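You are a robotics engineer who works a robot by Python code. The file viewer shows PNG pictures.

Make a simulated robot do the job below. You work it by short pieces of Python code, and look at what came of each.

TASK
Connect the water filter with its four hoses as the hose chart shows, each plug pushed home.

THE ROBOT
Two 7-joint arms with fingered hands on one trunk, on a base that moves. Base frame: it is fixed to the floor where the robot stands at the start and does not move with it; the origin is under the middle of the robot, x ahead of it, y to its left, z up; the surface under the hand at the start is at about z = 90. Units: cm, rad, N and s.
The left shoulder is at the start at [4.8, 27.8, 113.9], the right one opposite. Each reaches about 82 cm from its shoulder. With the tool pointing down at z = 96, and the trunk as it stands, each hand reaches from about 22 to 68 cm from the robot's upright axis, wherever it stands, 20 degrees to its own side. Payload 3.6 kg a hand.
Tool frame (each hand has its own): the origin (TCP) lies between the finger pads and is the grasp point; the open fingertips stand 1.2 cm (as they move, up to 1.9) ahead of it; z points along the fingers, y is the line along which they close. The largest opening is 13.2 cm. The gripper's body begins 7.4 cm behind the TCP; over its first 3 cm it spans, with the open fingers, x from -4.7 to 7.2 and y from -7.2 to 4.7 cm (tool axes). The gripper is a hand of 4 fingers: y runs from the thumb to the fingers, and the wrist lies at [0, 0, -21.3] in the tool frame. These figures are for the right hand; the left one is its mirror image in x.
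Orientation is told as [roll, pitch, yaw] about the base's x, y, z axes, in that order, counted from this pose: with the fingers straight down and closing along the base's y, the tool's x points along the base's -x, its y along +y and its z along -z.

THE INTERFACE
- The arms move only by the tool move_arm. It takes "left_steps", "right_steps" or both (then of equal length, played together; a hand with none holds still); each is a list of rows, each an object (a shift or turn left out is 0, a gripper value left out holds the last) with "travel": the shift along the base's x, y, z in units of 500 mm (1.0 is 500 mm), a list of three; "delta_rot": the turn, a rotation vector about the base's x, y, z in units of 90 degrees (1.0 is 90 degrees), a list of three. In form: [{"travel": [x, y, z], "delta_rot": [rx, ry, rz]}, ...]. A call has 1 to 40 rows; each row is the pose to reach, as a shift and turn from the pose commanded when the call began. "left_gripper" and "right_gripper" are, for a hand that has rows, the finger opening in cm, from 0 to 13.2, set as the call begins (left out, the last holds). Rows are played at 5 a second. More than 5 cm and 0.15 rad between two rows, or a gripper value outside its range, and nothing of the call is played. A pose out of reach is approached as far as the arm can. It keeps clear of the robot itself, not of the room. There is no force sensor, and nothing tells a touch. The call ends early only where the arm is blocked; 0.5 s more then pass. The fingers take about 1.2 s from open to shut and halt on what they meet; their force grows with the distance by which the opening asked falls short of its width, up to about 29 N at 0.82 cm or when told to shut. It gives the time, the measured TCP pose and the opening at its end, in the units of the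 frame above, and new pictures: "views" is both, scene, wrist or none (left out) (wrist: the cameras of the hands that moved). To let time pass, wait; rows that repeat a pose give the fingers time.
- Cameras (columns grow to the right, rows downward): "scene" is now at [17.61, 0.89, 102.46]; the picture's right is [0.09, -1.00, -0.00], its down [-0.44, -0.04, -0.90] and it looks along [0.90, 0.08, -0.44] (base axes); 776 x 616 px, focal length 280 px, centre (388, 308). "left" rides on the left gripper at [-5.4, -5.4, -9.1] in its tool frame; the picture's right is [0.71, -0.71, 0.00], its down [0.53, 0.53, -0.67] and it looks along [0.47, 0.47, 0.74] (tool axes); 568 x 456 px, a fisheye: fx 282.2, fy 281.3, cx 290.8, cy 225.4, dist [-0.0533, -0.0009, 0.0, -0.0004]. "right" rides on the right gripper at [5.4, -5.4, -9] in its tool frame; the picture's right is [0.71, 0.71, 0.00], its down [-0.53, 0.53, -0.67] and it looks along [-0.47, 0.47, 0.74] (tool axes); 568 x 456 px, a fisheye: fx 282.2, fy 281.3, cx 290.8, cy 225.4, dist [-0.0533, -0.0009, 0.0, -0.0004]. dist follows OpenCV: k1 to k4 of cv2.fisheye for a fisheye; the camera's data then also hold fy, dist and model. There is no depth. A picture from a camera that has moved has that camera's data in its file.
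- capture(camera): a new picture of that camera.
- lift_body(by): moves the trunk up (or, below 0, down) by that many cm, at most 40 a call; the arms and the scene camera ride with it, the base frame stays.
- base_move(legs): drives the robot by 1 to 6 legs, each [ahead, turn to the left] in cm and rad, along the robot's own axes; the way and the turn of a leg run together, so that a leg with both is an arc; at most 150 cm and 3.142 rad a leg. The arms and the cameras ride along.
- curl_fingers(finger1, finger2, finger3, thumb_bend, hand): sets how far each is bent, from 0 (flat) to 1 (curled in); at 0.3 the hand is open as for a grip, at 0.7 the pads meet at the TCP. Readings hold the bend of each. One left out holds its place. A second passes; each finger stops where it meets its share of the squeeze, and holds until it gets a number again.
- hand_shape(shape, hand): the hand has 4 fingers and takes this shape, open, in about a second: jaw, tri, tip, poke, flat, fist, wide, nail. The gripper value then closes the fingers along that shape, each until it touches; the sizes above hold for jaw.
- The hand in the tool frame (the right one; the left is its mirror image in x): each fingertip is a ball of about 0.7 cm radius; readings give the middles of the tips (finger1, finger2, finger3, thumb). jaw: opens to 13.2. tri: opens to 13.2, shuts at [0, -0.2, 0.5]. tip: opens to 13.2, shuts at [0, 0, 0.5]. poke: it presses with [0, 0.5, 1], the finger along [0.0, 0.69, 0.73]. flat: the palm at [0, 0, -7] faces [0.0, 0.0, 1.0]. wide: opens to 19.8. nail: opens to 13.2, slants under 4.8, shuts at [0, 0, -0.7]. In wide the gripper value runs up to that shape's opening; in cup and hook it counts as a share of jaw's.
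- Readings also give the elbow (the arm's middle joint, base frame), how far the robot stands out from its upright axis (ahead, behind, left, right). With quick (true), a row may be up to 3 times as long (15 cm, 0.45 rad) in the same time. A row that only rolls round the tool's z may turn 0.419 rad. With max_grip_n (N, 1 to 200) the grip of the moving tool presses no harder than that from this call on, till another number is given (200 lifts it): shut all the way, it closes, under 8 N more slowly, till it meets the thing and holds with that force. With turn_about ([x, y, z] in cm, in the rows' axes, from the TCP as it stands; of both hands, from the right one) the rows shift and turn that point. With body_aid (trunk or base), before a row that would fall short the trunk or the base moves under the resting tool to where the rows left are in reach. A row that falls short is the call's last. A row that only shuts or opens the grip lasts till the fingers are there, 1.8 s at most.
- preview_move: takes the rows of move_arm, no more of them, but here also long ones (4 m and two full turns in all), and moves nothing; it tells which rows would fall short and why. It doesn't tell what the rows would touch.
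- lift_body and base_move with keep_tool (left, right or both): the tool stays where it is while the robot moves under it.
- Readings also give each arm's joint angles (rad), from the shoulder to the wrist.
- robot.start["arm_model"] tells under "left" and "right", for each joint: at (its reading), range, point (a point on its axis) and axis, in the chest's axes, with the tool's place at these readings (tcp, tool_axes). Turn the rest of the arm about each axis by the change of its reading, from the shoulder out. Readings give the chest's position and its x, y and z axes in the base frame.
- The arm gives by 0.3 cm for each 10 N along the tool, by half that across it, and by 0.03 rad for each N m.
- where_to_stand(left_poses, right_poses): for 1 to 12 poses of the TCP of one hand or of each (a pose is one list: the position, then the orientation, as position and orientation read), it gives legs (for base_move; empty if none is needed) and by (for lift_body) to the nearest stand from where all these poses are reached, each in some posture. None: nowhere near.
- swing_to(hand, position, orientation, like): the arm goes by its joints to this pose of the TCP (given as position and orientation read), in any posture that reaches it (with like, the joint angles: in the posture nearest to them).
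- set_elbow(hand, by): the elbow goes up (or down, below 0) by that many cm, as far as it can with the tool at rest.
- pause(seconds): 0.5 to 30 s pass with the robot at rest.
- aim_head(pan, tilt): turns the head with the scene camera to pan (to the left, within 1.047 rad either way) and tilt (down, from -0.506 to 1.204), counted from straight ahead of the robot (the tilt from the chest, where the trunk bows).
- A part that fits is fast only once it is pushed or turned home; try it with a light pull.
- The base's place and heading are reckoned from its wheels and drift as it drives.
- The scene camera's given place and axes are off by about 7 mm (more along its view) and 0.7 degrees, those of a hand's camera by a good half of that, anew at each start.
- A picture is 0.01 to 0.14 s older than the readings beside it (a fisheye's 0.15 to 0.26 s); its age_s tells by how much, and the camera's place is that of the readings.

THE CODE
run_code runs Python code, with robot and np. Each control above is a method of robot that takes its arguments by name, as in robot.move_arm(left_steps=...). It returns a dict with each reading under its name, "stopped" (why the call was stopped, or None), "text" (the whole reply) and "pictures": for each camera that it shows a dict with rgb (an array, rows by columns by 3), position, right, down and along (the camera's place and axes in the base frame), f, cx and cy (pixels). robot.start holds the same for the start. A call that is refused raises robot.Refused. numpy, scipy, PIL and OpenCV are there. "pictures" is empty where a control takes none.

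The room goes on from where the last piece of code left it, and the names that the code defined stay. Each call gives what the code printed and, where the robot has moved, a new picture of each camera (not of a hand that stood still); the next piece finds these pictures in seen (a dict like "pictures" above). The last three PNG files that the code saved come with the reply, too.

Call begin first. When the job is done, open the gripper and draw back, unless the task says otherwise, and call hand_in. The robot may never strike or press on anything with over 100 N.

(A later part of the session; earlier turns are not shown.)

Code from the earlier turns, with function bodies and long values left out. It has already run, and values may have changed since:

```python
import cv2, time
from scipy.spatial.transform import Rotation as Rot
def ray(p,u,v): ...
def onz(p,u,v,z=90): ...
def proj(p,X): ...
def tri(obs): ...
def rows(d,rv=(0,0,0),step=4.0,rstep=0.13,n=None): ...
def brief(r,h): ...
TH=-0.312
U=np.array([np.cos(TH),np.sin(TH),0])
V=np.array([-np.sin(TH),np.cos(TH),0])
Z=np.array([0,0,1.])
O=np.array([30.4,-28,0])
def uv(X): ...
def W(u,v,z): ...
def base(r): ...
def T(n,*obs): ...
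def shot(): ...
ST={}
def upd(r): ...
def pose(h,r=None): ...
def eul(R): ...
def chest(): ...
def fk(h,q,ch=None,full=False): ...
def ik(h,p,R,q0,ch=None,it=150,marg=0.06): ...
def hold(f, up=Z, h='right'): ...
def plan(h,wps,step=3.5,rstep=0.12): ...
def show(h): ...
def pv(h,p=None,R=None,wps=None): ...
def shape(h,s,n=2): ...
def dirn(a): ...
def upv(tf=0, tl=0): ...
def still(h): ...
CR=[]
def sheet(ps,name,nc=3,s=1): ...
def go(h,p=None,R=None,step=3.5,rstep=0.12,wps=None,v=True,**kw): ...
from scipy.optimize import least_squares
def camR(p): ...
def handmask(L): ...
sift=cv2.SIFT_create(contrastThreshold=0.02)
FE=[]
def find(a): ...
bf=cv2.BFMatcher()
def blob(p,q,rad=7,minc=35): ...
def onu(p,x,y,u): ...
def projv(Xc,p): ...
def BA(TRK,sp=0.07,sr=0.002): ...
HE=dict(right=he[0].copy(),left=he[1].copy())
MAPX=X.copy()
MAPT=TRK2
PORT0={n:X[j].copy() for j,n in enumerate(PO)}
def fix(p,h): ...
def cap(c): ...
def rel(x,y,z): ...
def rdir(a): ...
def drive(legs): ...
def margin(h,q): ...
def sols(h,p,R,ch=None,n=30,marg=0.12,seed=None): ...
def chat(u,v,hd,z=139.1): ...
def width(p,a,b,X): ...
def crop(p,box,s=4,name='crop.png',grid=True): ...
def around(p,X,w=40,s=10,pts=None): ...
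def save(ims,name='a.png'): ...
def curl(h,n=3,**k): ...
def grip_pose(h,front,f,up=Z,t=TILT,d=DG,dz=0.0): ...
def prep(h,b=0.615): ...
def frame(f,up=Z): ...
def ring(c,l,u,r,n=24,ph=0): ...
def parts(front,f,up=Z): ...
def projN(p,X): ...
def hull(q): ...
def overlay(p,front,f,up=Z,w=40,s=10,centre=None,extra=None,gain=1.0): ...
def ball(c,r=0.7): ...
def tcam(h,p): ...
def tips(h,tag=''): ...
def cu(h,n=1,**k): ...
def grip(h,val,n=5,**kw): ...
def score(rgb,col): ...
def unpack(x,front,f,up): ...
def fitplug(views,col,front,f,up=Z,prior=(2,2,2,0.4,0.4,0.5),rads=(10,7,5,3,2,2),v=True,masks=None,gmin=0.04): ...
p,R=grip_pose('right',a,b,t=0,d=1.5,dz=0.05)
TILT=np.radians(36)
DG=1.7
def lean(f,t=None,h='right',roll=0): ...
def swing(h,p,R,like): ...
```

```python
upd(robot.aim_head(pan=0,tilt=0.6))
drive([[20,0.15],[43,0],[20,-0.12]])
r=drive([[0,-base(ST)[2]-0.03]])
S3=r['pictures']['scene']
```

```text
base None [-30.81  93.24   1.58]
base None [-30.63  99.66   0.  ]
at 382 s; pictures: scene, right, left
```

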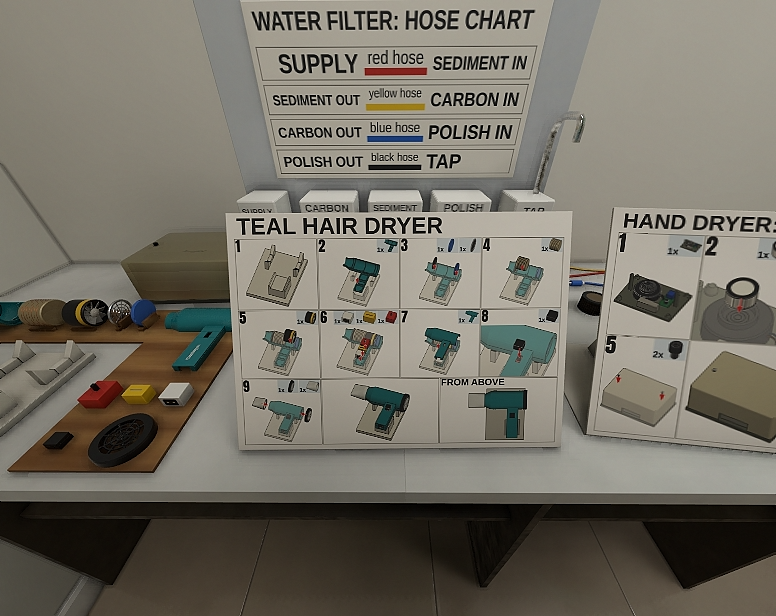

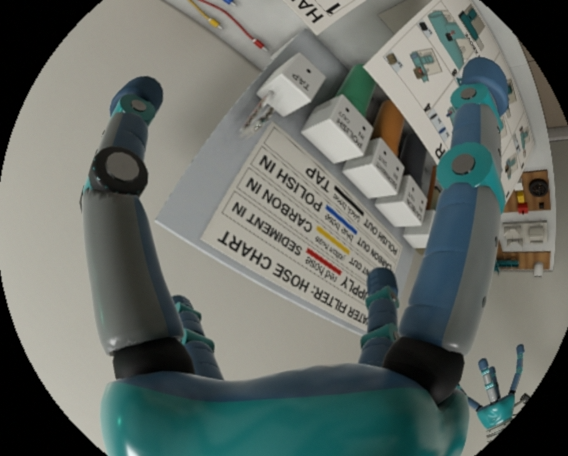

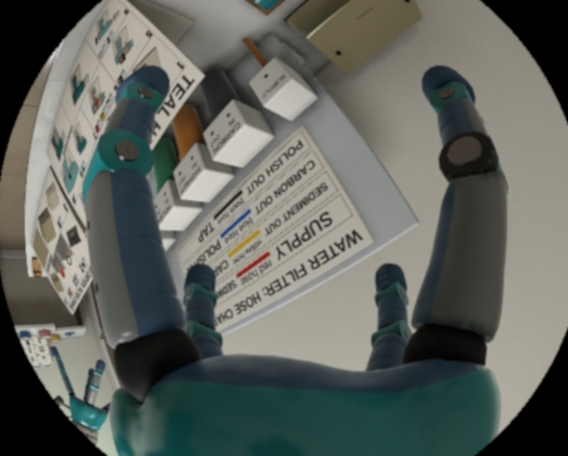

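```python
def setframe(o,th):
    global O,TH,U,V
    O=np.array(o,float);TH=th;U=np.array([np.cos(TH),np.sin(TH),0]);V=np.array([-np.sin(TH),np.cos(TH),0])
def uv(X): X=np.array(X,float)-O; return np.array([X@U,X@V,X[2]])
# square the frame to the port line
Pm=np.array(list(PORT0.values()));dv=PORT0['sup']-PORT0['tap'];th=np.arctan2(-dv[0],dv[1]);c0=Pm.mean(0);q0=uv(c0)
setframe([0,0,0],th);setframe(c0*[1,1,0]-34*U-q0[1]*V,th)
PUV={n:uv(x) for n,x in PORT0.items()};print(PUV)
MU=np.array([uv(x) for x in MAPX])
# descriptors of the map
DM=[];DI=[]
for j,t in enumerate(MAPT):
    if j<8 or not(32<MU[j,0]<43 and 70<MU[j,1]<128 and MU[j,2]>107): continue
    for i,x,y in t[1]:
        k=np.argmin(np.linalg.norm(FE[i][0]-[x,y],axis=1));DM.append(FE[i][1][k]);DI.append(j)
DM=np.array(DM);DI=np.array(DI);print(len(DM),len(set(DI)))
def Wn(Q,x):
    th=TH+x[3];Uu=np.array([np.cos(th),np.sin(th),0]);Vv=np.array([-np.sin(th),np.cos(th),0]);c=W(34,100,0)+x[:3]
    Q=np.atleast_2d(Q);return c+np.outer(Q[:,0]-34,Uu)+np.outer(Q[:,1]-100,Vv)+np.outer(Q[:,2],Z)
def reloc(views):
    ob=[]
    for p in views:
        k,d=sift.detectAndCompute(cv2.cvtColor(p['rgb'],cv2.COLOR_RGB2GRAY),None);a=[]
        for ms in bf.knnMatch(d,DM,k=8):
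            m=ms[0];o=[n for n in ms if DI[n.trainIdx]!=DI[m.trainIdx]]
            if not o or m.distance<0.75*o[0].distance: a.append((*MU[DI[m.trainIdx]],*(np.array(k[m.queryIdx].pt)-0.25)))
        ob.append(np.array(a).reshape(-1,5))
    def res(x): return np.concatenate([(projN(p,Wn(o[:,:3],x))-o[:,3:]).ravel() for p,o in zip(views,ob) if len(o)])
    x=np.zeros(4)
    for fs in(20,5,1.0): x=least_squares(res,x,loss='cauchy',f_scale=fs).x
    e=np.linalg.norm(res(x).reshape(-1,2),axis=1);print('reloc',[len(o) for o in ob],'inl',(e<2).sum(),'med %.2f'%np.median(e[e<3]),'shift',x[:3],'turn %.4f'%x[3])
    o=Wn([0,0,0],x)[0];o[2]=0;setframe(o,TH+x[3]);return x
upd(robot.pause(seconds=1));A1,A2=cap('right'),cap('left')
reloc([A1,A2]);print(base(ST))
for p_ in(A1,A2):
    print({n:(None if blob(p_,proj(p_,W(*q)),3) is None else (blob(p_,proj(p_,W(*q)),3)-proj(p_,W(*q))).round(1).tolist()) for n,q in PUV.items()})
for n,q in dict(BL=(239,450),BR=(561,449),edgeL=(0,492),edgeM=(400,493),edgeR=(775,495),mat1=(155,474),mat2=(232,345),b1=(586,435)).items(): print(n,uv(onz(S3,*q,90)))
T('TL',(S3,225,212),(A2,205,76));T('TR',(S3,572,210.5),(A1,364,67));T('b1TL',(S3,612,207),(A1,318,36))
```

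```text
{'sedOUT': array([ 34.01,  96.79, 109.99]), 'sedIN': array([ 34.  , 101.39, 109.99]), 'polIN': array([ 34.  ,  90.2 , 110.01]), 'carOUT': array([ 34.  , 108.  , 109.98]), 'polOUT': array([ 33.99,  85.6 , 110.02]), 'tap': array([ 33.99,  76.34, 110.04]), 'carIN': array([ 34.02, 112.65, 109.96]), 'sup': array([ 33.99, 121.92, 109.99])}
2362 584
reloc [236, 118] inl 176 med 0.42 shift [ 0.75 -0.58 -0.02] turn -0.0115
(np.float64(-31.492964672846522), np.float64(99.68962135608437), np.float64(0.006553558965991635))
{'sedOUT': [0.0, 0.1], 'sedIN': [0.1, 0.1], 'polIN': [-0.0, 0.2], 'carOUT': None, 'polOUT': [-0.0, 0.2], 'tap': [-0.1, 0.3], 'carIN': None, 'sup': None}
{'sedOUT': [-0.0, 0.2], 'sedIN': [-0.1, 0.1], 'polIN': None, 'carOUT': [-0.2, 0.2], 'polOUT': None, 'tap': None, 'carIN': [-0.5, 0.3], 'sup': [-0.3, -0.1]}
BL [  5.94 120.36  90.  ]
BR [ 6.37 76.4  90.  ]
edgeL [  0.6  146.99  90.  ]
edgeM [ 0.81 98.57 90.  ]
edgeR [ 0.89 53.54 90.  ]
mat1 [  2.78 129.66  90.  ]
mat2 [ 27.09 131.22  90.  ]
b1 [ 8.43 71.81 90.  ]
TL [ 20.58 120.22 117.81] [0.03, 0.03]
TR [ 20.97  77.46 117.94] [0.0, 0.0]
b1TL [ 22.45  71.67 118.01] [0.05, 0.05]
at 383 s; pictures: scene
```

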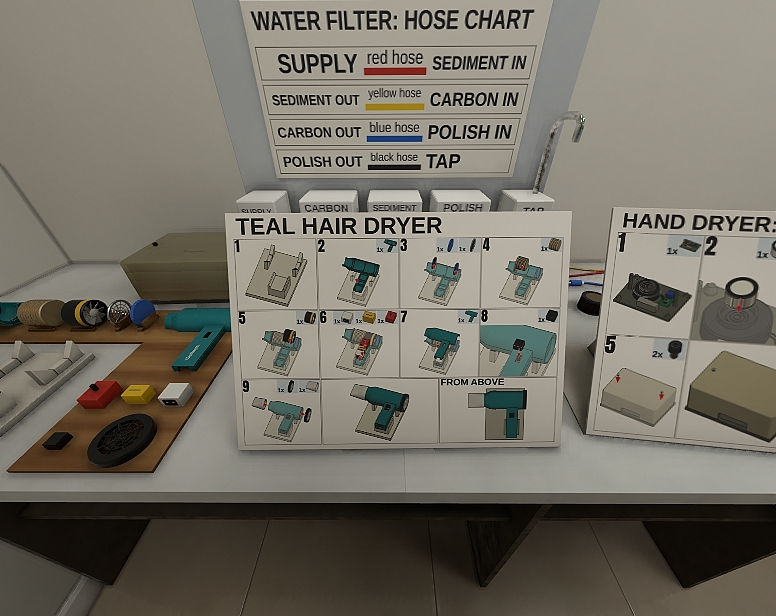

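```python
DA=[];DJ=[]
for j,t in enumerate(MAPT):
    if j<8: continue
    for i,x,y in t[1]:
        k=np.argmin(np.linalg.norm(FE[i][0]-[x,y],axis=1));DA.append(FE[i][1][k]);DJ.append(j)
DA=np.array(DA);DJ=np.array(DJ)
HS=[]
for pan,tilt in[(0,0.3),(0.4,0.5),(-0.4,0.5),(0,0.05),(0,0.7)]:
    upd(robot.aim_head(pan=pan,tilt=tilt));upd(robot.pause(seconds=0.6));HS.append(cap('scene'))
ob=[]
for p_ in HS:
    k,d=sift.detectAndCompute(cv2.cvtColor(p_['rgb'],cv2.COLOR_RGB2GRAY),None);a=[]
    for ms in bf.knnMatch(d,DA,k=8):
        m=ms[0];o=[n for n in ms if DJ[n.trainIdx]!=DJ[m.trainIdx]]
        if not o or m.distance<0.8*o[0].distance:
            X_=W(*MU[DJ[m.trainIdx]]);q=np.array(k[m.queryIdx].pt)-0.25
            if np.linalg.norm(projN(p_,X_)[0]-q)<14: a.append((*X_,*q))
    ob.append(np.array(a))
def res(x):
    HE['scene']=x;return np.r_[np.concatenate([(projN(fix(p_,'scene'),o[:,:3])-o[:,3:]).ravel() for p_,o in zip(HS,ob)]),x/np.r_[[.7]*3,[.012]*3]]
x=np.zeros(6)
for fs in(5,1): x=least_squares(res,x,loss='cauchy',f_scale=fs).x
e=np.linalg.norm(res(x)[:-6].reshape(-1,2),axis=1);print([len(o) for o in ob],np.median(e),x.round(4).tolist())
def cap(c):
    p=fix(robot.capture(camera=c)['pictures'][c],c)
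    if c!='scene': p['tool']=pose(c)
    return p
S4=cap('scene')
def onboard(p,x,y):
    o,d=ray(p,x,y);a=uv(o);b=uv(o+d)-a
    F=lambda q:q[0]-(21.62-0.020*(q[1]-100)+0.578*(q[2]-117));s=F(a)/(F(a)-F(a+b));return a+s*b
S3f=fix(S3,'scene')
for n,q in dict(TL=(225,212),TR=(572,210.5),BL=(239,450),BR=(561,449)).items():print(n,onboard(S3f,*q))
for n,q in dict(edgeL=(0,492),edgeM=(400,493),edgeR=(775,495),mat1=(155,474),mat2=(232,345),b1=(586,435)).items(): print(n,uv(onz(S3f,*q,90)))
T('b1TL',(S3f,612,207),(A1,318,36))
```

```text
[67, 45, 68, 52, 26] 0.42401484958806296 [0.0723, 0.0975, 1.9621, -0.0091, -0.0013, 0.0028]
TL [ 21.02 119.59 116.64]
TR [ 21.8   77.82 116.54]
BL [  6.07 119.27  90.76]
BR [ 6.63 77.52 90.29]
edgeL [  1.38 145.54  90.  ]
edgeM [ 1.5  98.66 90.  ]
edgeR [ 1.5  55.37 90.  ]
mat1 [  3.45 128.7   90.  ]
mat2 [ 26.72 130.03  90.  ]
b1 [ 8.76 72.94 90.  ]
b1TL [ 23.49  71.88 116.49] [0.01, 0.01]
at 392 s; pictures: scene
```

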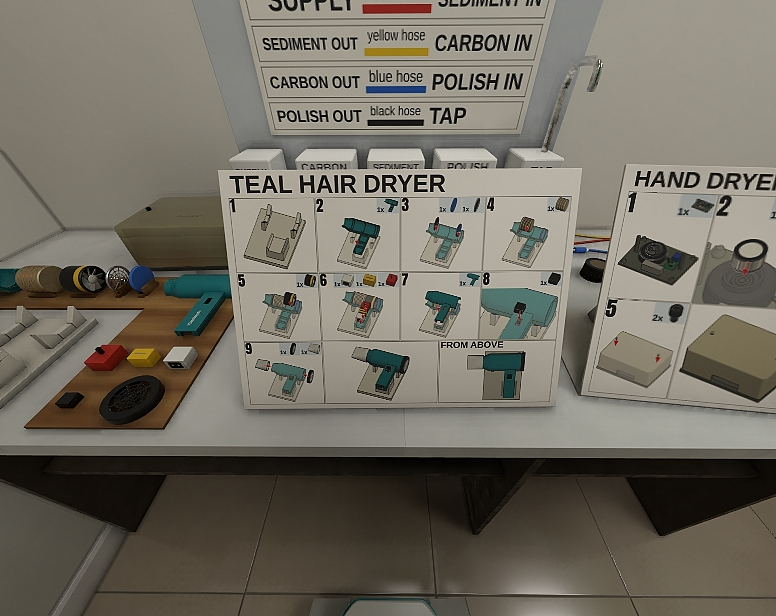

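```python
def go2(pl=None,Rl=None,pr=None,Rr=None,step=3.5,rstep=0.12,n=None,v=True,**kw):
    a={};tg=dict(left=(pl,Rl),right=(pr,Rr));D={}
    for h,(p,R) in tg.items():
        p0,Rs=pose(h);D[h]=(np.zeros(3) if p is None else np.array(p)-p0,np.zeros(3) if R is None else Rot.from_matrix(R@Rs.T).as_rotvec())
    if n is None: n=max(len(rows(d,rv,step,rstep)) for d,rv in D.values())
    r=upd(robot.move_arm(left_steps=rows(*D['left'],n=n),right_steps=rows(*D['right'],n=n),**kw))
    for h,(p,R) in tg.items():
        if v: show(h)
        pp,RR=pose(h);e=0 if p is None else np.linalg.norm(pp-p);er=0 if R is None else Rot.from_matrix(R@RR.T).magnitude()
        if e>1.2 or er>0.06 or r['stopped']: print('SHORT',h,e,er,r['stopped']);raise RuntimeError('short')
    return r
def shift2(dl,dr,n,**kw):
    r=upd(robot.move_arm(left_steps=rows(dl,n=n),right_steps=rows(dr,n=n),**kw))
    if r['stopped']: print('STOPPED',r['stopped'])
    return r
for h in('left','right'):
    shape(h,'tip',2);grip(h,1.5,8,max_grip_n=22)
    cu(h,1,finger3=0.0,finger1=0.0)
tb=np.radians(18);ROD={}
for h,ya,vc,uc in(('right',0.52,76.0,11.7),('left',-0.52,121.3,10.9)):
    d_=dirn(ya);R_=lean(d_,tb,h);c_=W(uc,vc,93)-6.3*d_;ROD[h]=(c_-R_@[0,0,0.5],R_,d_)
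    p_=ROD[h][0];print(h,pv(h,wps=[(p_-10*d_+25*Z,R_),(p_-8*d_+2*Z,R_),(p_,R_)]))
(pl,Rl,dl),(pr,Rr,dr)=ROD['left'],ROD['right']
go2(pl-10*dl+32*Z,Rl,pr-10*dr+32*Z,Rr)
go2(pl-8*dl+2*Z,Rl,pr-8*dr+2*Z,Rr)
```

```text
grip 1.5 bend [0.06, 0.66, 0.05, 0.65] f2 [0.04 1.38 0.47] th [-0.05 -1.37  0.58] dist 2.75 f1 [-9.53 -0.02 -0.85] f3 [ 9.6  -0.04 -0.93] open 1.64
{'finger3': 0.0, 'finger1': 0.0} bend [0.0, 0.66, 0.0, 0.65] f2 [0.04 1.38 0.47] th [-0.05 -1.37  0.58] dist 2.75 f1 [-9.75  0.03 -1.  ] f3 [10.02 -0.03 -1.29] open 8.56
grip 1.5 bend [0.05, 0.65, 0.05, 0.66] f2 [-0.04  1.36  0.47] th [-0.02 -1.4   0.51] dist 2.76 f1 [ 9.75 -0.08 -0.93] f3 [-9.58 -0.06 -1.01] open 1.43
{'finger3': 0.0, 'finger1': 0.0} bend [0.0, 0.65, 0.0, 0.66] f2 [-0.04  1.36  0.47] th [-0.02 -1.4   0.51] dist 2.76 f1 [ 9.77 -0.02 -1.21] f3 [-9.74  0.   -1.18] open 8.61
right right hand would fall short: row 3, 4, 5, 6 (row 3: joint 4 at its end (1 is at the shoulder); short by 1.3 cm and 0.017 rad; another posture of the arm reaches the last pose; with body_aid the robot looks for a place from which the rows are in reach)
right fingertips at the last pose, as now bent (base frame): [[49.7, 37.1, 91.6], [59.1, 40.5, 93.1], [68.0, 40.9, 97.7], [59.6, 37.7, 93.1]]
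left left hand would fall short: row 3, 4, 5, 6, 7 (row 3: joint 4, 6 at its end (1 is at the shoulder); short by 3.4 cm and 0.07 rad; another posture of the arm reaches the last pose; with body_aid the robot looks for a place from which the rows are in reach)
left fingertips at the last pose, as now bent (base frame): [[68.0, 95.5, 91.5], [73.6, 87.3, 93.0], [80.6, 81.6, 97.8], [75.6, 89.2, 93.0]]
left uvz [  0.95 128.83 129.06] rpy [-0.02  0.39  2.74] q [ 0.69  1.07 -0.03  2.51  1.56 -2.   -0.73] elb [-12.3  153.43 130.73] stop None
SHORT left 5.657384890525743 0.1414244146362081 None
Traceback (most recent call last):
  File "code50", line 25, in <module>
    go2(pl-10*dl+32*Z,Rl,pr-10*dr+32*Z,Rr)
    ~~~^^^^^^^^^^^^^^^^^^^^^^^^^^^^^^^^^^^
  File "code50", line 11, in go2
    if e>1.2 or er>0.06 or r['stopped']: print('SHORT',h,e,er,r['stopped']);raise RuntimeError('short')
                                                                            ^^^^^^^^^^^^^^^^^^^^^^^^^^^
RuntimeError: short
at 409 s; pictures: scene, right, left
```

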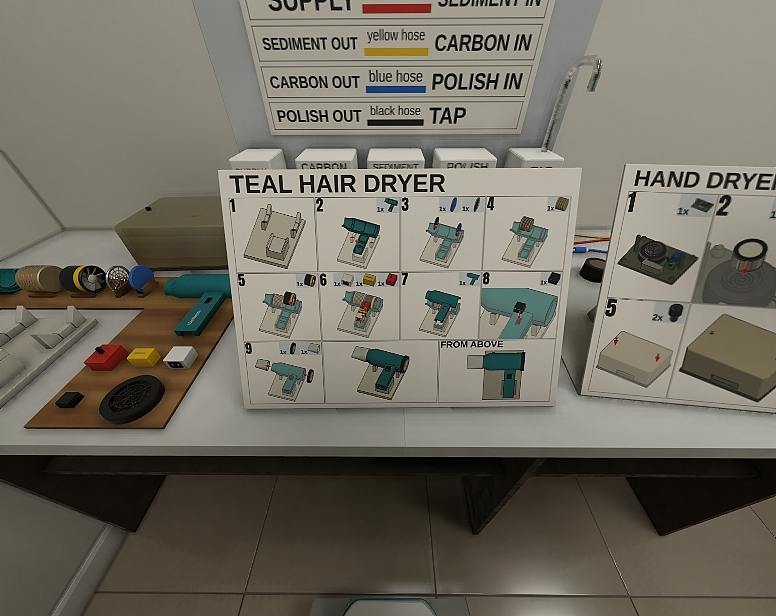

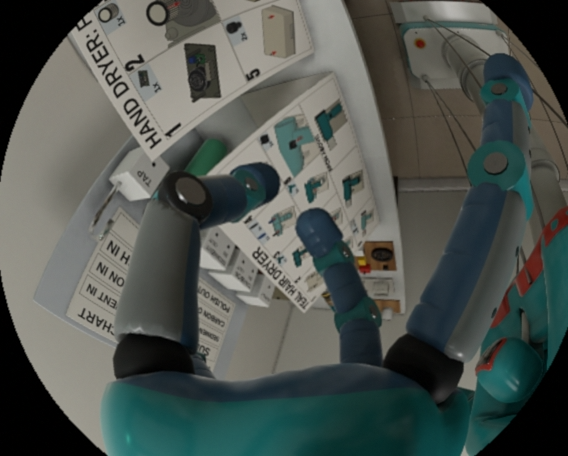

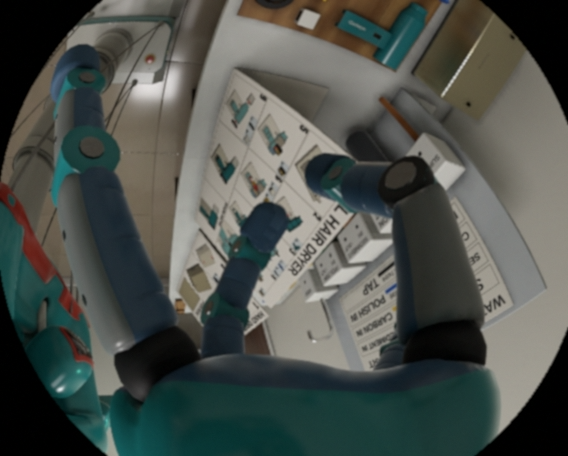

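```python
drive([[-14,0]]);show('left');show('right')
for h in('left','right'):
    p_,R_,d_=ROD[h];print(h,pv(h,wps=[(p_-8*d_+20*Z,R_),(p_-8*d_+2*Z,R_),(p_,R_),(p_-7*U,R_)]))
    q,e=ik(h,p_,R_,ST[h+'_joint angles']);print(q,uv(fk(h,q,None,True)[2][3]))
```

```text
base None [-45.1   99.64   0.01]
left uvz [-12.71 128.53 129.02] rpy [-0.02  0.39  2.74] q [ 0.69  1.07 -0.03  2.51  1.56 -2.   -0.73] elb [-26.3  153.22 130.9 ] stop None
right uvz [-13.21  68.62 127.97] rpy [-0.01 -0.37  0.44] q [ 0.51  1.38  0.    2.51  1.64 -1.7  -0.86] elb [-32.2   41.58 135.99] stop None
left every row is in reach
left fingertips at the last pose, as now bent (base frame): [[61.3, 97.8, 91.5], [66.8, 89.6, 93.0], [73.9, 83.9, 97.8], [68.9, 91.5, 93.0]]
[ 0.52  0.59 -0.67  1.44  0.75 -1.22 -1.49] [-25.3  142.21 116.91]
right every row is in reach
right fingertips at the last pose, as now bent (base frame): [[42.9, 39.3, 91.6], [52.2, 42.7, 93.0], [61.1, 43.1, 97.7], [52.8, 39.9, 93.0]]
[ 0.57  0.69 -0.76  1.42  0.86 -1.14 -1.47] [-24.17  55.14 119.03]
at 411 s; pictures: scene, right, left
```

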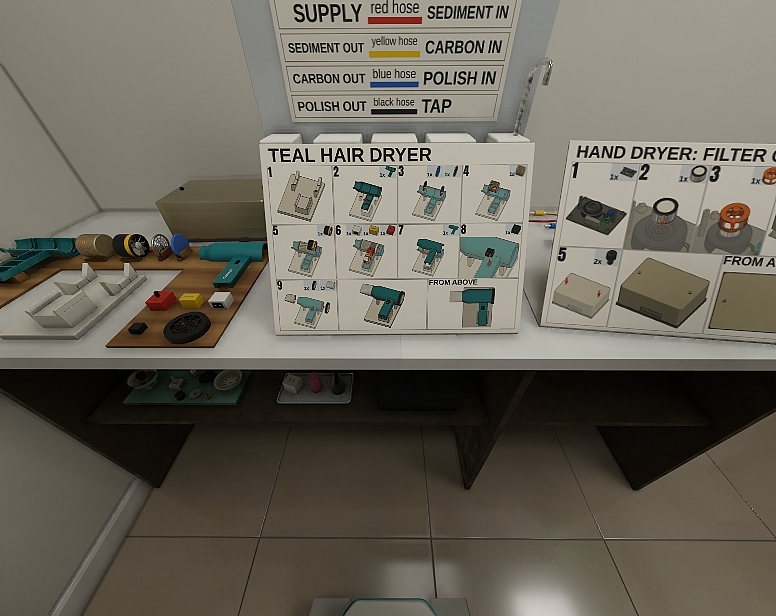

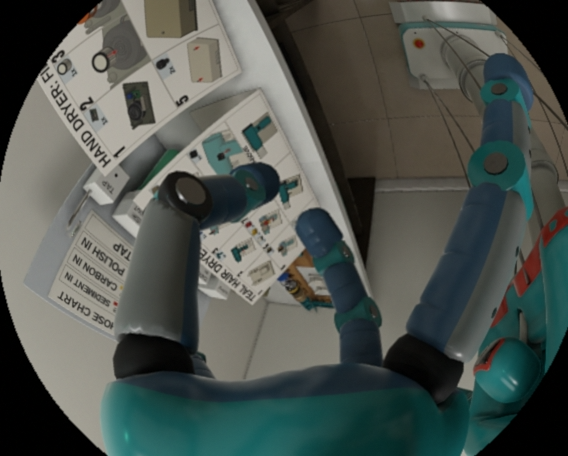

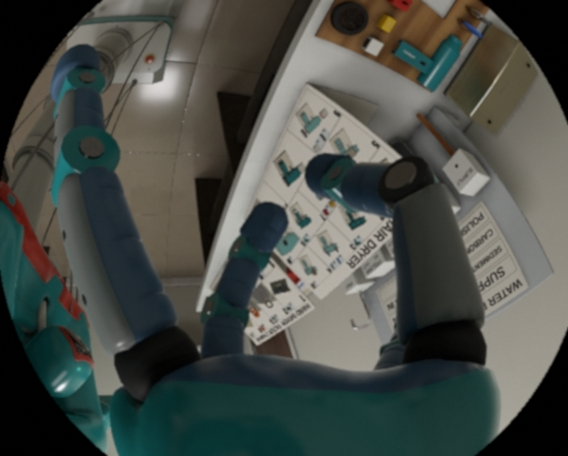

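```python
def chk(h,wps):
    t=pv(h,wps=wps)
    if 'every row is in reach' not in t: print(t);raise RuntimeError('preview short')
def gop(h,p=None,R=None,wps=None,**kw):
    wps=wps if wps is not None else [(p,R)];chk(h,wps);return go(h,wps=wps,**kw)
go2(pl-8*dl+20*Z,Rl,pr-8*dr+20*Z,Rr)
go2(pl-6*dl+1*Z,Rl,pr-6*dr+1*Z,Rr)
upd(robot.aim_head(pan=0,tilt=0.6));upd(robot.pause(seconds=1))
B0=[cap(c) for c in('left','scene','right')]
def bp(v,z,s=0): return W(21.62-0.02*(v-100)+0.578*(z-117)-s,v,z)
edge=[bp(v,z) for v in(77.7,119.6) for z in np.arange(90.5,117,1.0)]
save([around(B0[0],bp(119.6,98),70,4,edge),around(B0[2],bp(77.7,98),70,4,edge)])
save([around(B0[1],bp(119.6,98),70,4,edge),around(B0[1],bp(77.7,98),70,4,edge)],'b.png')
```

```text
left uvz [ -1.83 128.48 113.31] rpy [-0.    0.32  2.62] q [ 0.58  1.02 -0.51  2.08  1.12 -1.56 -1.2 ] elb [-26.97 152.21 126.65] stop None
right uvz [ -1.12  68.82 113.54] rpy [-0.   -0.31  0.51] q [ 0.55  1.07 -0.48  2.05  1.16 -1.53 -1.25] elb [-27.45  46.41 127.67] stop None
left uvz [  0.01 127.47  94.48] rpy [0.   0.32 2.62] q [ 0.44  0.8  -0.74  1.7   0.81 -1.18 -1.36] elb [-28.58 147.6  118.88] stop None
right uvz [ 0.99 69.79 94.34] rpy [-0.   -0.31  0.53] q [ 0.42  0.82 -0.7   1.66  0.85 -1.16 -1.43] elb [-28.92  51.16 119.2 ] stop None
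at 417 s; pictures: scene, right, left, a.png, b.png
```

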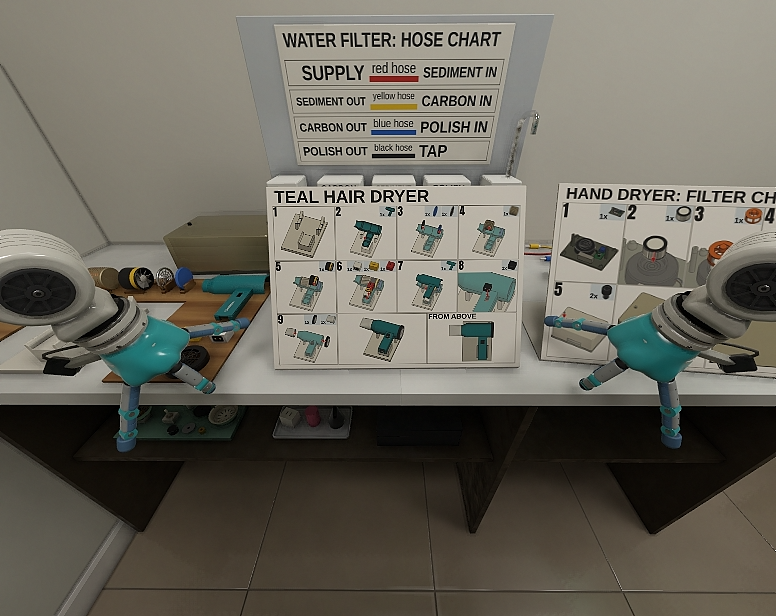

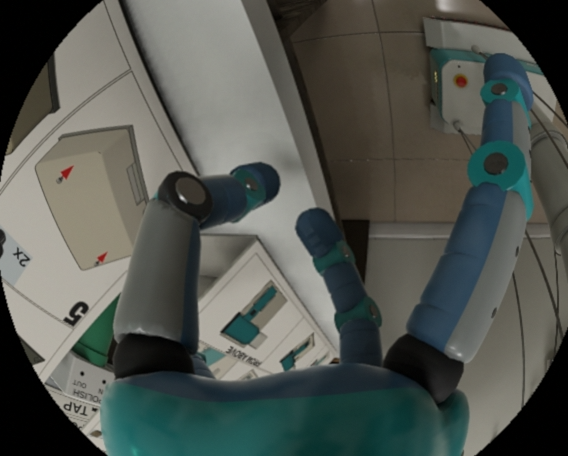

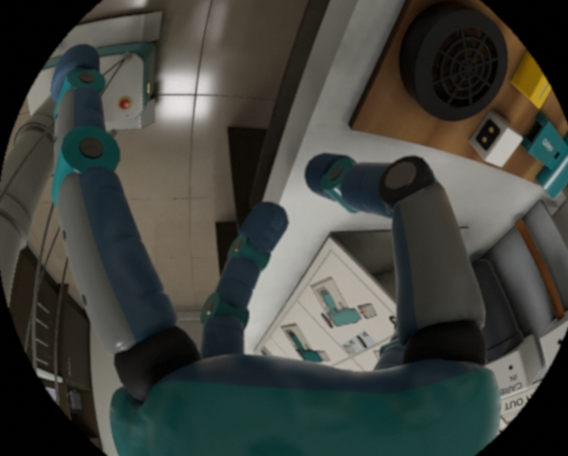

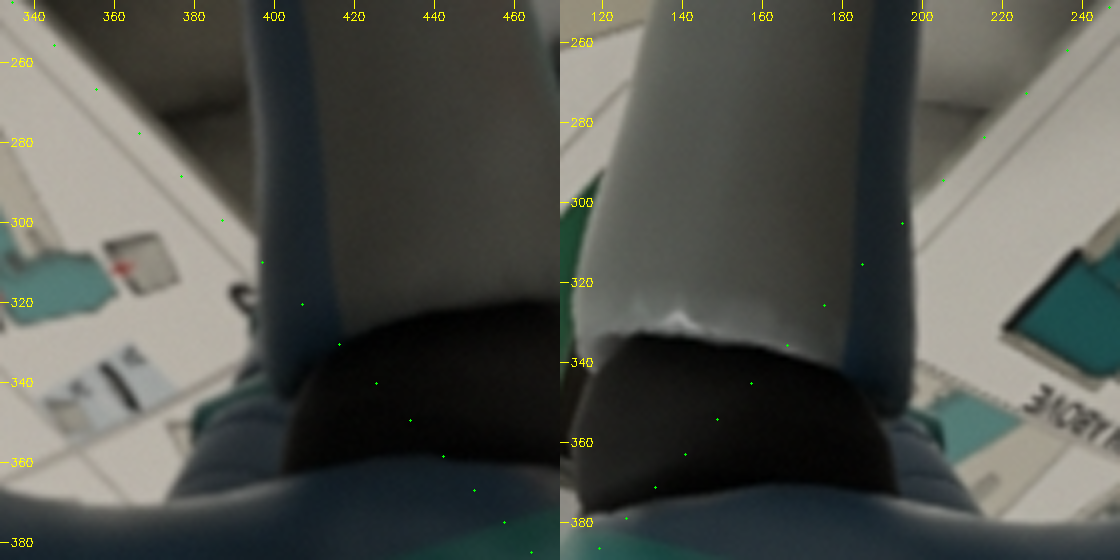

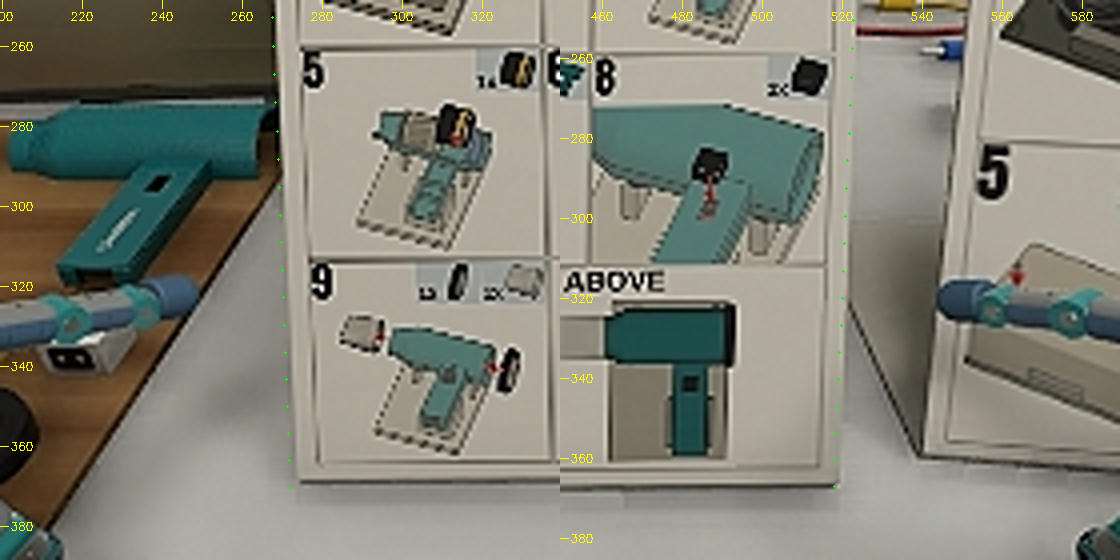

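```python
go2(pl-3*dl+0.6*V,Rl,pr-3*dr-0.6*V,Rr,step=1.5)
go2(pl+0.6*V,Rl,pr-0.6*V,Rr,step=0.7)
upd(robot.pause(seconds=0.8));tips('left');tips('right')
B1=cap('scene');save([around(B1,bp(119.6,98),70,5,edge),around(B1,bp(77.7,98),70,5,edge)])
```

```text
left uvz [  2.85 126.64  93.53] rpy [-0.01  0.31  2.62] q [ 0.51  0.73 -0.77  1.56  0.81 -1.16 -1.4 ] elb [-26.57 145.88 118.55] stop None
right uvz [ 3.55 70.65 93.5 ] rpy [-0.   -0.31  0.52] q [ 0.48  0.76 -0.72  1.53  0.86 -1.14 -1.47] elb [-27.18  52.92 118.92] stop None
left uvz [  5.3  125.15  93.41] rpy [0.   0.32 2.62] q [ 0.57  0.66 -0.78  1.45  0.83 -1.15 -1.44] elb [-24.67 143.84 118.79] stop None
right uvz [ 6.07 72.27 93.43] rpy [-0.   -0.32  0.52] q [ 0.56  0.69 -0.74  1.42  0.86 -1.14 -1.48] elb [-24.56  55.05 119.04] stop None
 bend [0.0, 0.66, 0.0, 0.65] f2 [0.04 1.38 0.47] th [-0.05 -1.37  0.58] dist 2.75 f1 [-9.75  0.03 -1.  ] f3 [10.02 -0.03 -1.29] open 8.54
 bend [0.0, 0.65, 0.0, 0.66] f2 [-0.04  1.36  0.47] th [-0.02 -1.4   0.51] dist 2.76 f1 [ 9.77 -0.02 -1.21] f3 [-9.74  0.   -1.18] open 8.61
at 420 s; pictures: scene, right, left, a.png
```

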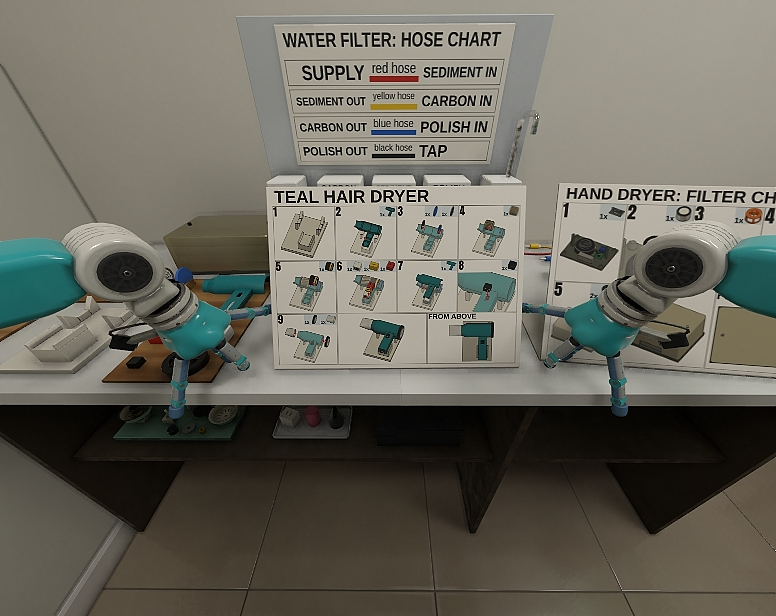

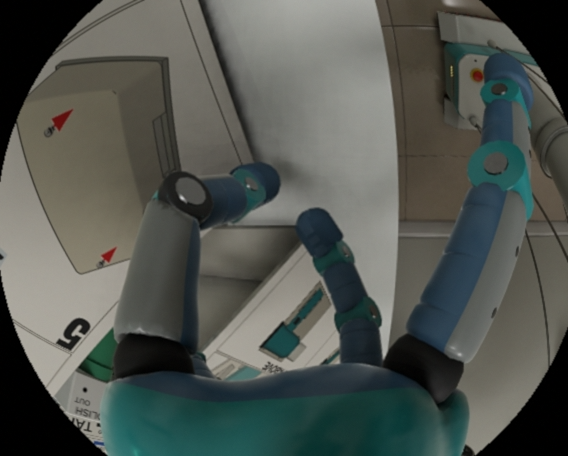

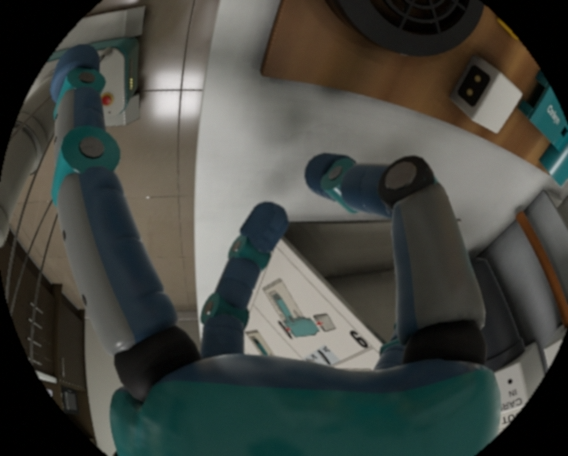

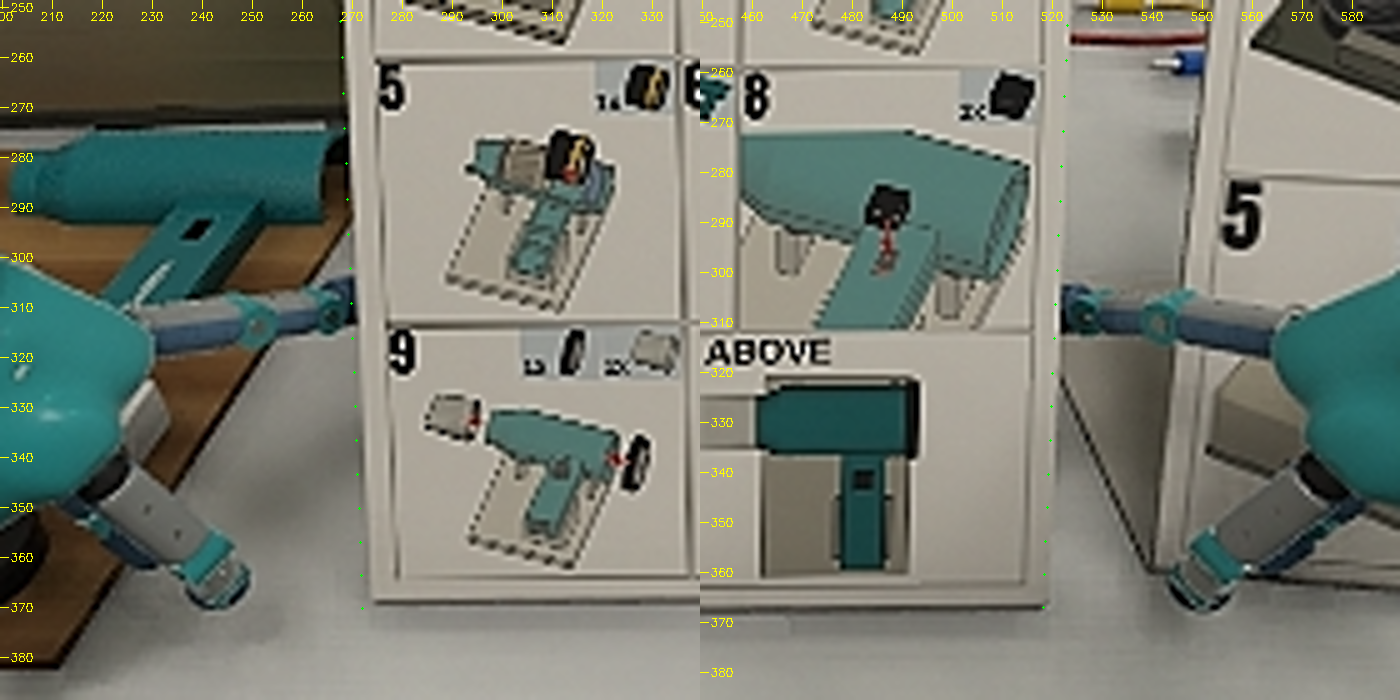

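```python
def track(p0,p1,q,w=16,R_=45):
    g0=cv2.cvtColor(p0['rgb'],cv2.COLOR_RGB2GRAY);g1=cv2.cvtColor(p1['rgb'],cv2.COLOR_RGB2GRAY);x,y=q
    m=cv2.matchTemplate(g1[y-w-R_:y+w+R_,x-w-R_:x+w+R_],g0[y-w:y+w,x-w:x+w],cv2.TM_CCOEFF_NORMED);j,i=np.unravel_index(m.argmax(),m.shape)
    sub=lambda a,b,c:0.5*(a-c)/(a-2*b+c)
    try: return np.array([i-R_+sub(*m[j,i-1:i+2]),j-R_+sub(*m[j-1:j+2,i])]).round(1)
    except: return np.array([99,99])
def bstate(tag=''):
    upd(robot.pause(seconds=0.5));s_=cap('scene')
    print(tag,'botL',track(B1,s_,(310,335)),'botR',track(B1,s_,(478,338)),'top',track(B1,s_,(380,205)),'chart',track(B1,s_,(390,100)),'f3',ST['left_fingertips'][2],ST['right_fingertips'][2],'L',uv(pose('left')[0]),'R',uv(pose('right')[0]));return s_
bstate('0')
for d_ in(0.7,0.3,0.3):
    shift2(-d_*V,d_*V,2);bstate('in')
shift2(-0.4*U,-0.4*U,2);bstate('pull')
```

```text
0 botL [ 0. -0.] botR [-0.  0.] top [ 0. -0.] chart [ 0. -0.] f3 [10.02, -0.03, -1.29] [-9.74, 0.0, -1.18] L [  5.28 125.15  93.4 ] R [ 6.06 72.27 93.45]
in botL [ 0. -0.] botR [-0.  0.] top [ 0. -0.] chart [ 0. -0.] f3 [10.02, -0.03, -1.29] [-9.74, 0.0, -1.18] L [  5.22 124.29  93.47] R [ 6.03 72.93 93.49]
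in botL [0. 0.] botR [-0.  0.] top [ 0. -0.] chart [ 0. -0.] f3 [10.02, -0.03, -1.29] [-9.74, 0.0, -1.18] L [  5.24 124.18  93.61] R [ 6.07 73.36 93.53]
in botL [0. 0.] botR [-0.  0.] top [ 0.1 -0. ] chart [ 0. -0.] f3 [10.02, -0.03, -1.29] [-9.76, -0.06, -1.04] L [  5.3  123.64  93.5 ] R [ 6.14 73.52 93.53]
pull botL [-0.1  1.3] botR [1.  1.9] top [0.3 0.6] chart [ 0. -0.] f3 [10.02, -0.03, -1.29] [-9.85, 0.04, -1.09] L [  4.9  123.83  93.5 ] R [ 5.4  73.59 93.44]
at 426 s; pictures: scene, right, left
```

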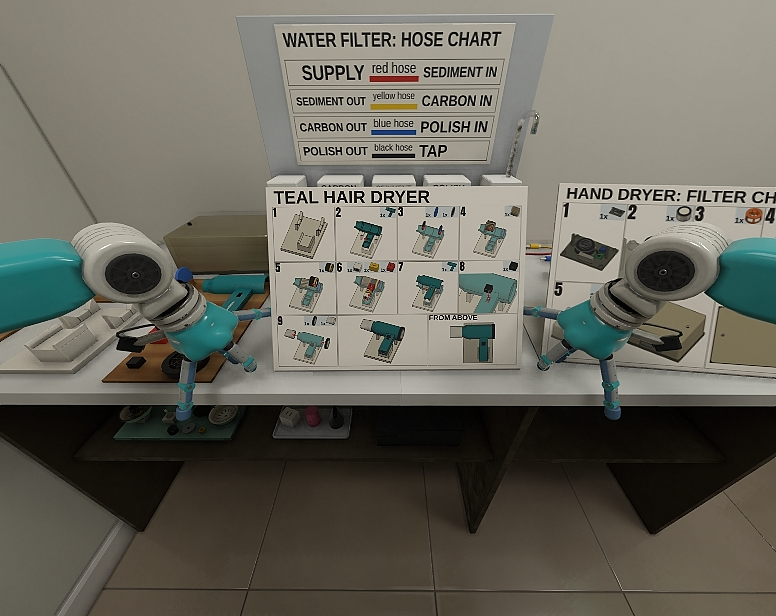

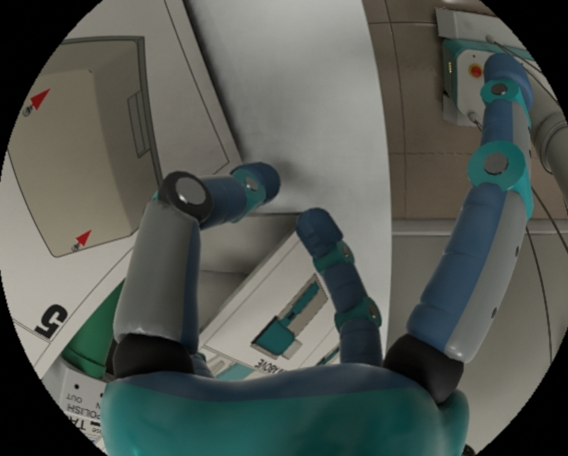

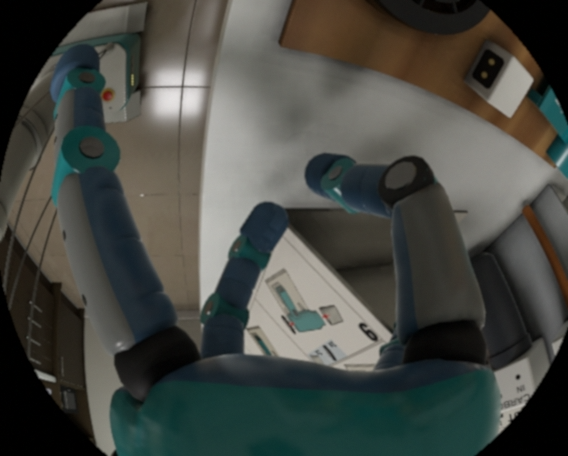

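```python
shift2(-2*U,-2*U,6);bstate('pull')
shift2(-1.8*U,-1.8*U,6);bstate('pull')
shift2(-1.8*U,-1.8*U,6);bstate('pull')
```

```text
pull botL [-3.2  9.6] botR [3.8 9.3] top [-0.4  4. ] chart [ 0. -0.] f3 [10.02, -0.03, -1.29] [-10.05, 0.03, -1.33] L [  2.84 123.86  93.57] R [ 3.64 73.55 93.43]
pull botL [-6.7 17. ] botR [ 7.8 17.6] top [-0.6  6.2] chart [ 0.  -0.9] f3 [10.02, -0.03, -1.29] [-10.05, 0.03, -1.33] L [  1.03 123.93  93.53] R [ 1.87 73.65 93.67]
pull botL [-10.5  25. ] botR [11.  26.2] top [-1.2  9.4] chart [ 0.  -0.9] f3 [10.02, -0.03, -1.29] [-10.05, 0.03, -1.33] L [ -0.69 123.87  93.76] R [ 0.02 73.57 93.5 ]
at 433 s; pictures: scene, right, left
```

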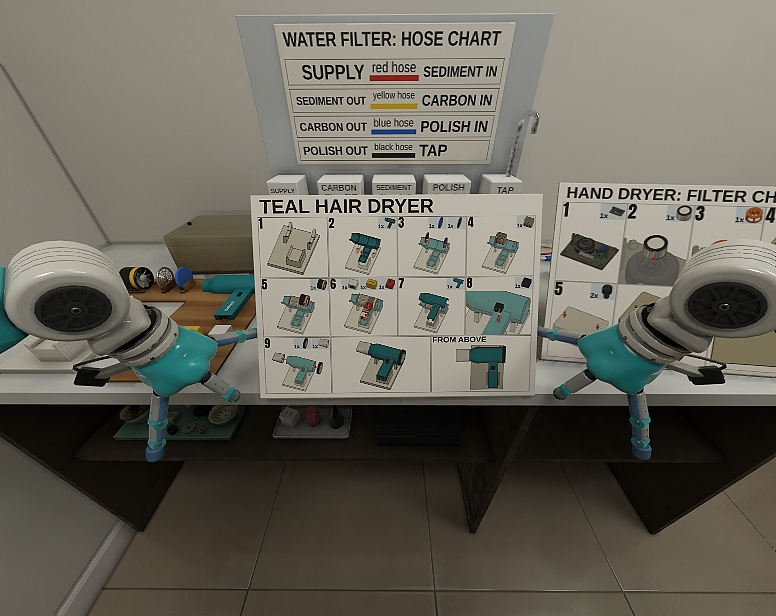

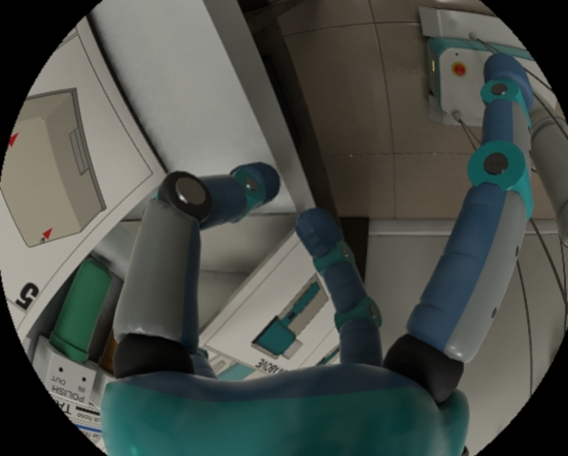

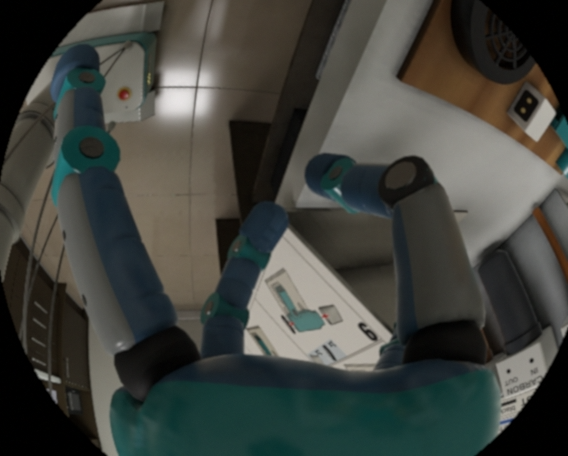

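```python
shift2(1.4*V,-1.4*V,4)
shift2(-5*dl,-5*dr,5)
go2(pl-12*dl+14*Z,Rl,pr-12*dr+14*Z,Rr)
def rest_wps(h): 
    s=1 if h=='left' else -1
    return [(rel(46,26*s,140),lean(rdir(0),h=h))]
go2(rel(42,28,128),lean(rdir(0),h='left'),rel(42,-28,128),lean(rdir(0)))
go2(rel(46,26,140),lean(rdir(0),h='left'),rel(46,-26,140),lean(rdir(0)))
for h in('left','right'): shape(h,'tip',2)
drive([[17,0]])
upd(robot.pause(seconds=1));A1,A2=cap('right'),cap('left');reloc([A1,A2]);S5=cap('scene')
# head top height and front edge from the calibration pictures
save([around(fix(CR[0],'right'),(215,195),70,5),around(fix(CR[2],'right'),(225,95),70,5)])
```

```text
left uvz [ -5.35 130.39 107.65] rpy [0.   0.31 2.62] q [ 0.4   1.08 -0.55  2.14  1.04 -1.41 -1.22] elb [-31.55 153.83 125.33] stop None
right uvz [ -4.22  66.87 107.44] rpy [ 0.   -0.31  0.52] q [ 0.37  1.11 -0.5   2.09  1.07 -1.38 -1.29] elb [-31.84  44.92 126.12] stop None
left uvz [ -3.27 127.98 127.97] rpy [0.   0.63 3.16] q [ 0.83  1.15 -0.44  2.42  1.07 -1.77 -0.4 ] elb [-24.43 153.13 133.85] stop None
right uvz [ -2.84  71.85 128.13] rpy [ 0.   -0.63  0.01] q [ 0.84  1.15 -0.45  2.41  1.08 -1.77 -0.4 ] elb [-23.75  46.68 134.21] stop None
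left uvz [  0.78 126.29 139.84] rpy [-0.    0.63  3.15] q [ 1.34  1.2  -0.65  2.12  1.36 -1.76 -0.44] elb [-20.86 150.53 144.94] stop None
right uvz [  1.16  74.02 139.79] rpy [ 0.   -0.63  0.01] q [ 1.35  1.19 -0.66  2.13  1.35 -1.76 -0.43] elb [-19.96  49.04 144.79] stop None
base None [-28.66  99.46   0.  ]
reloc [210, 129] inl 163 med 0.73 shift [-0.03 -0.23  0.06] turn 0.0002
at 447 s; pictures: scene, right, left, a.png
```

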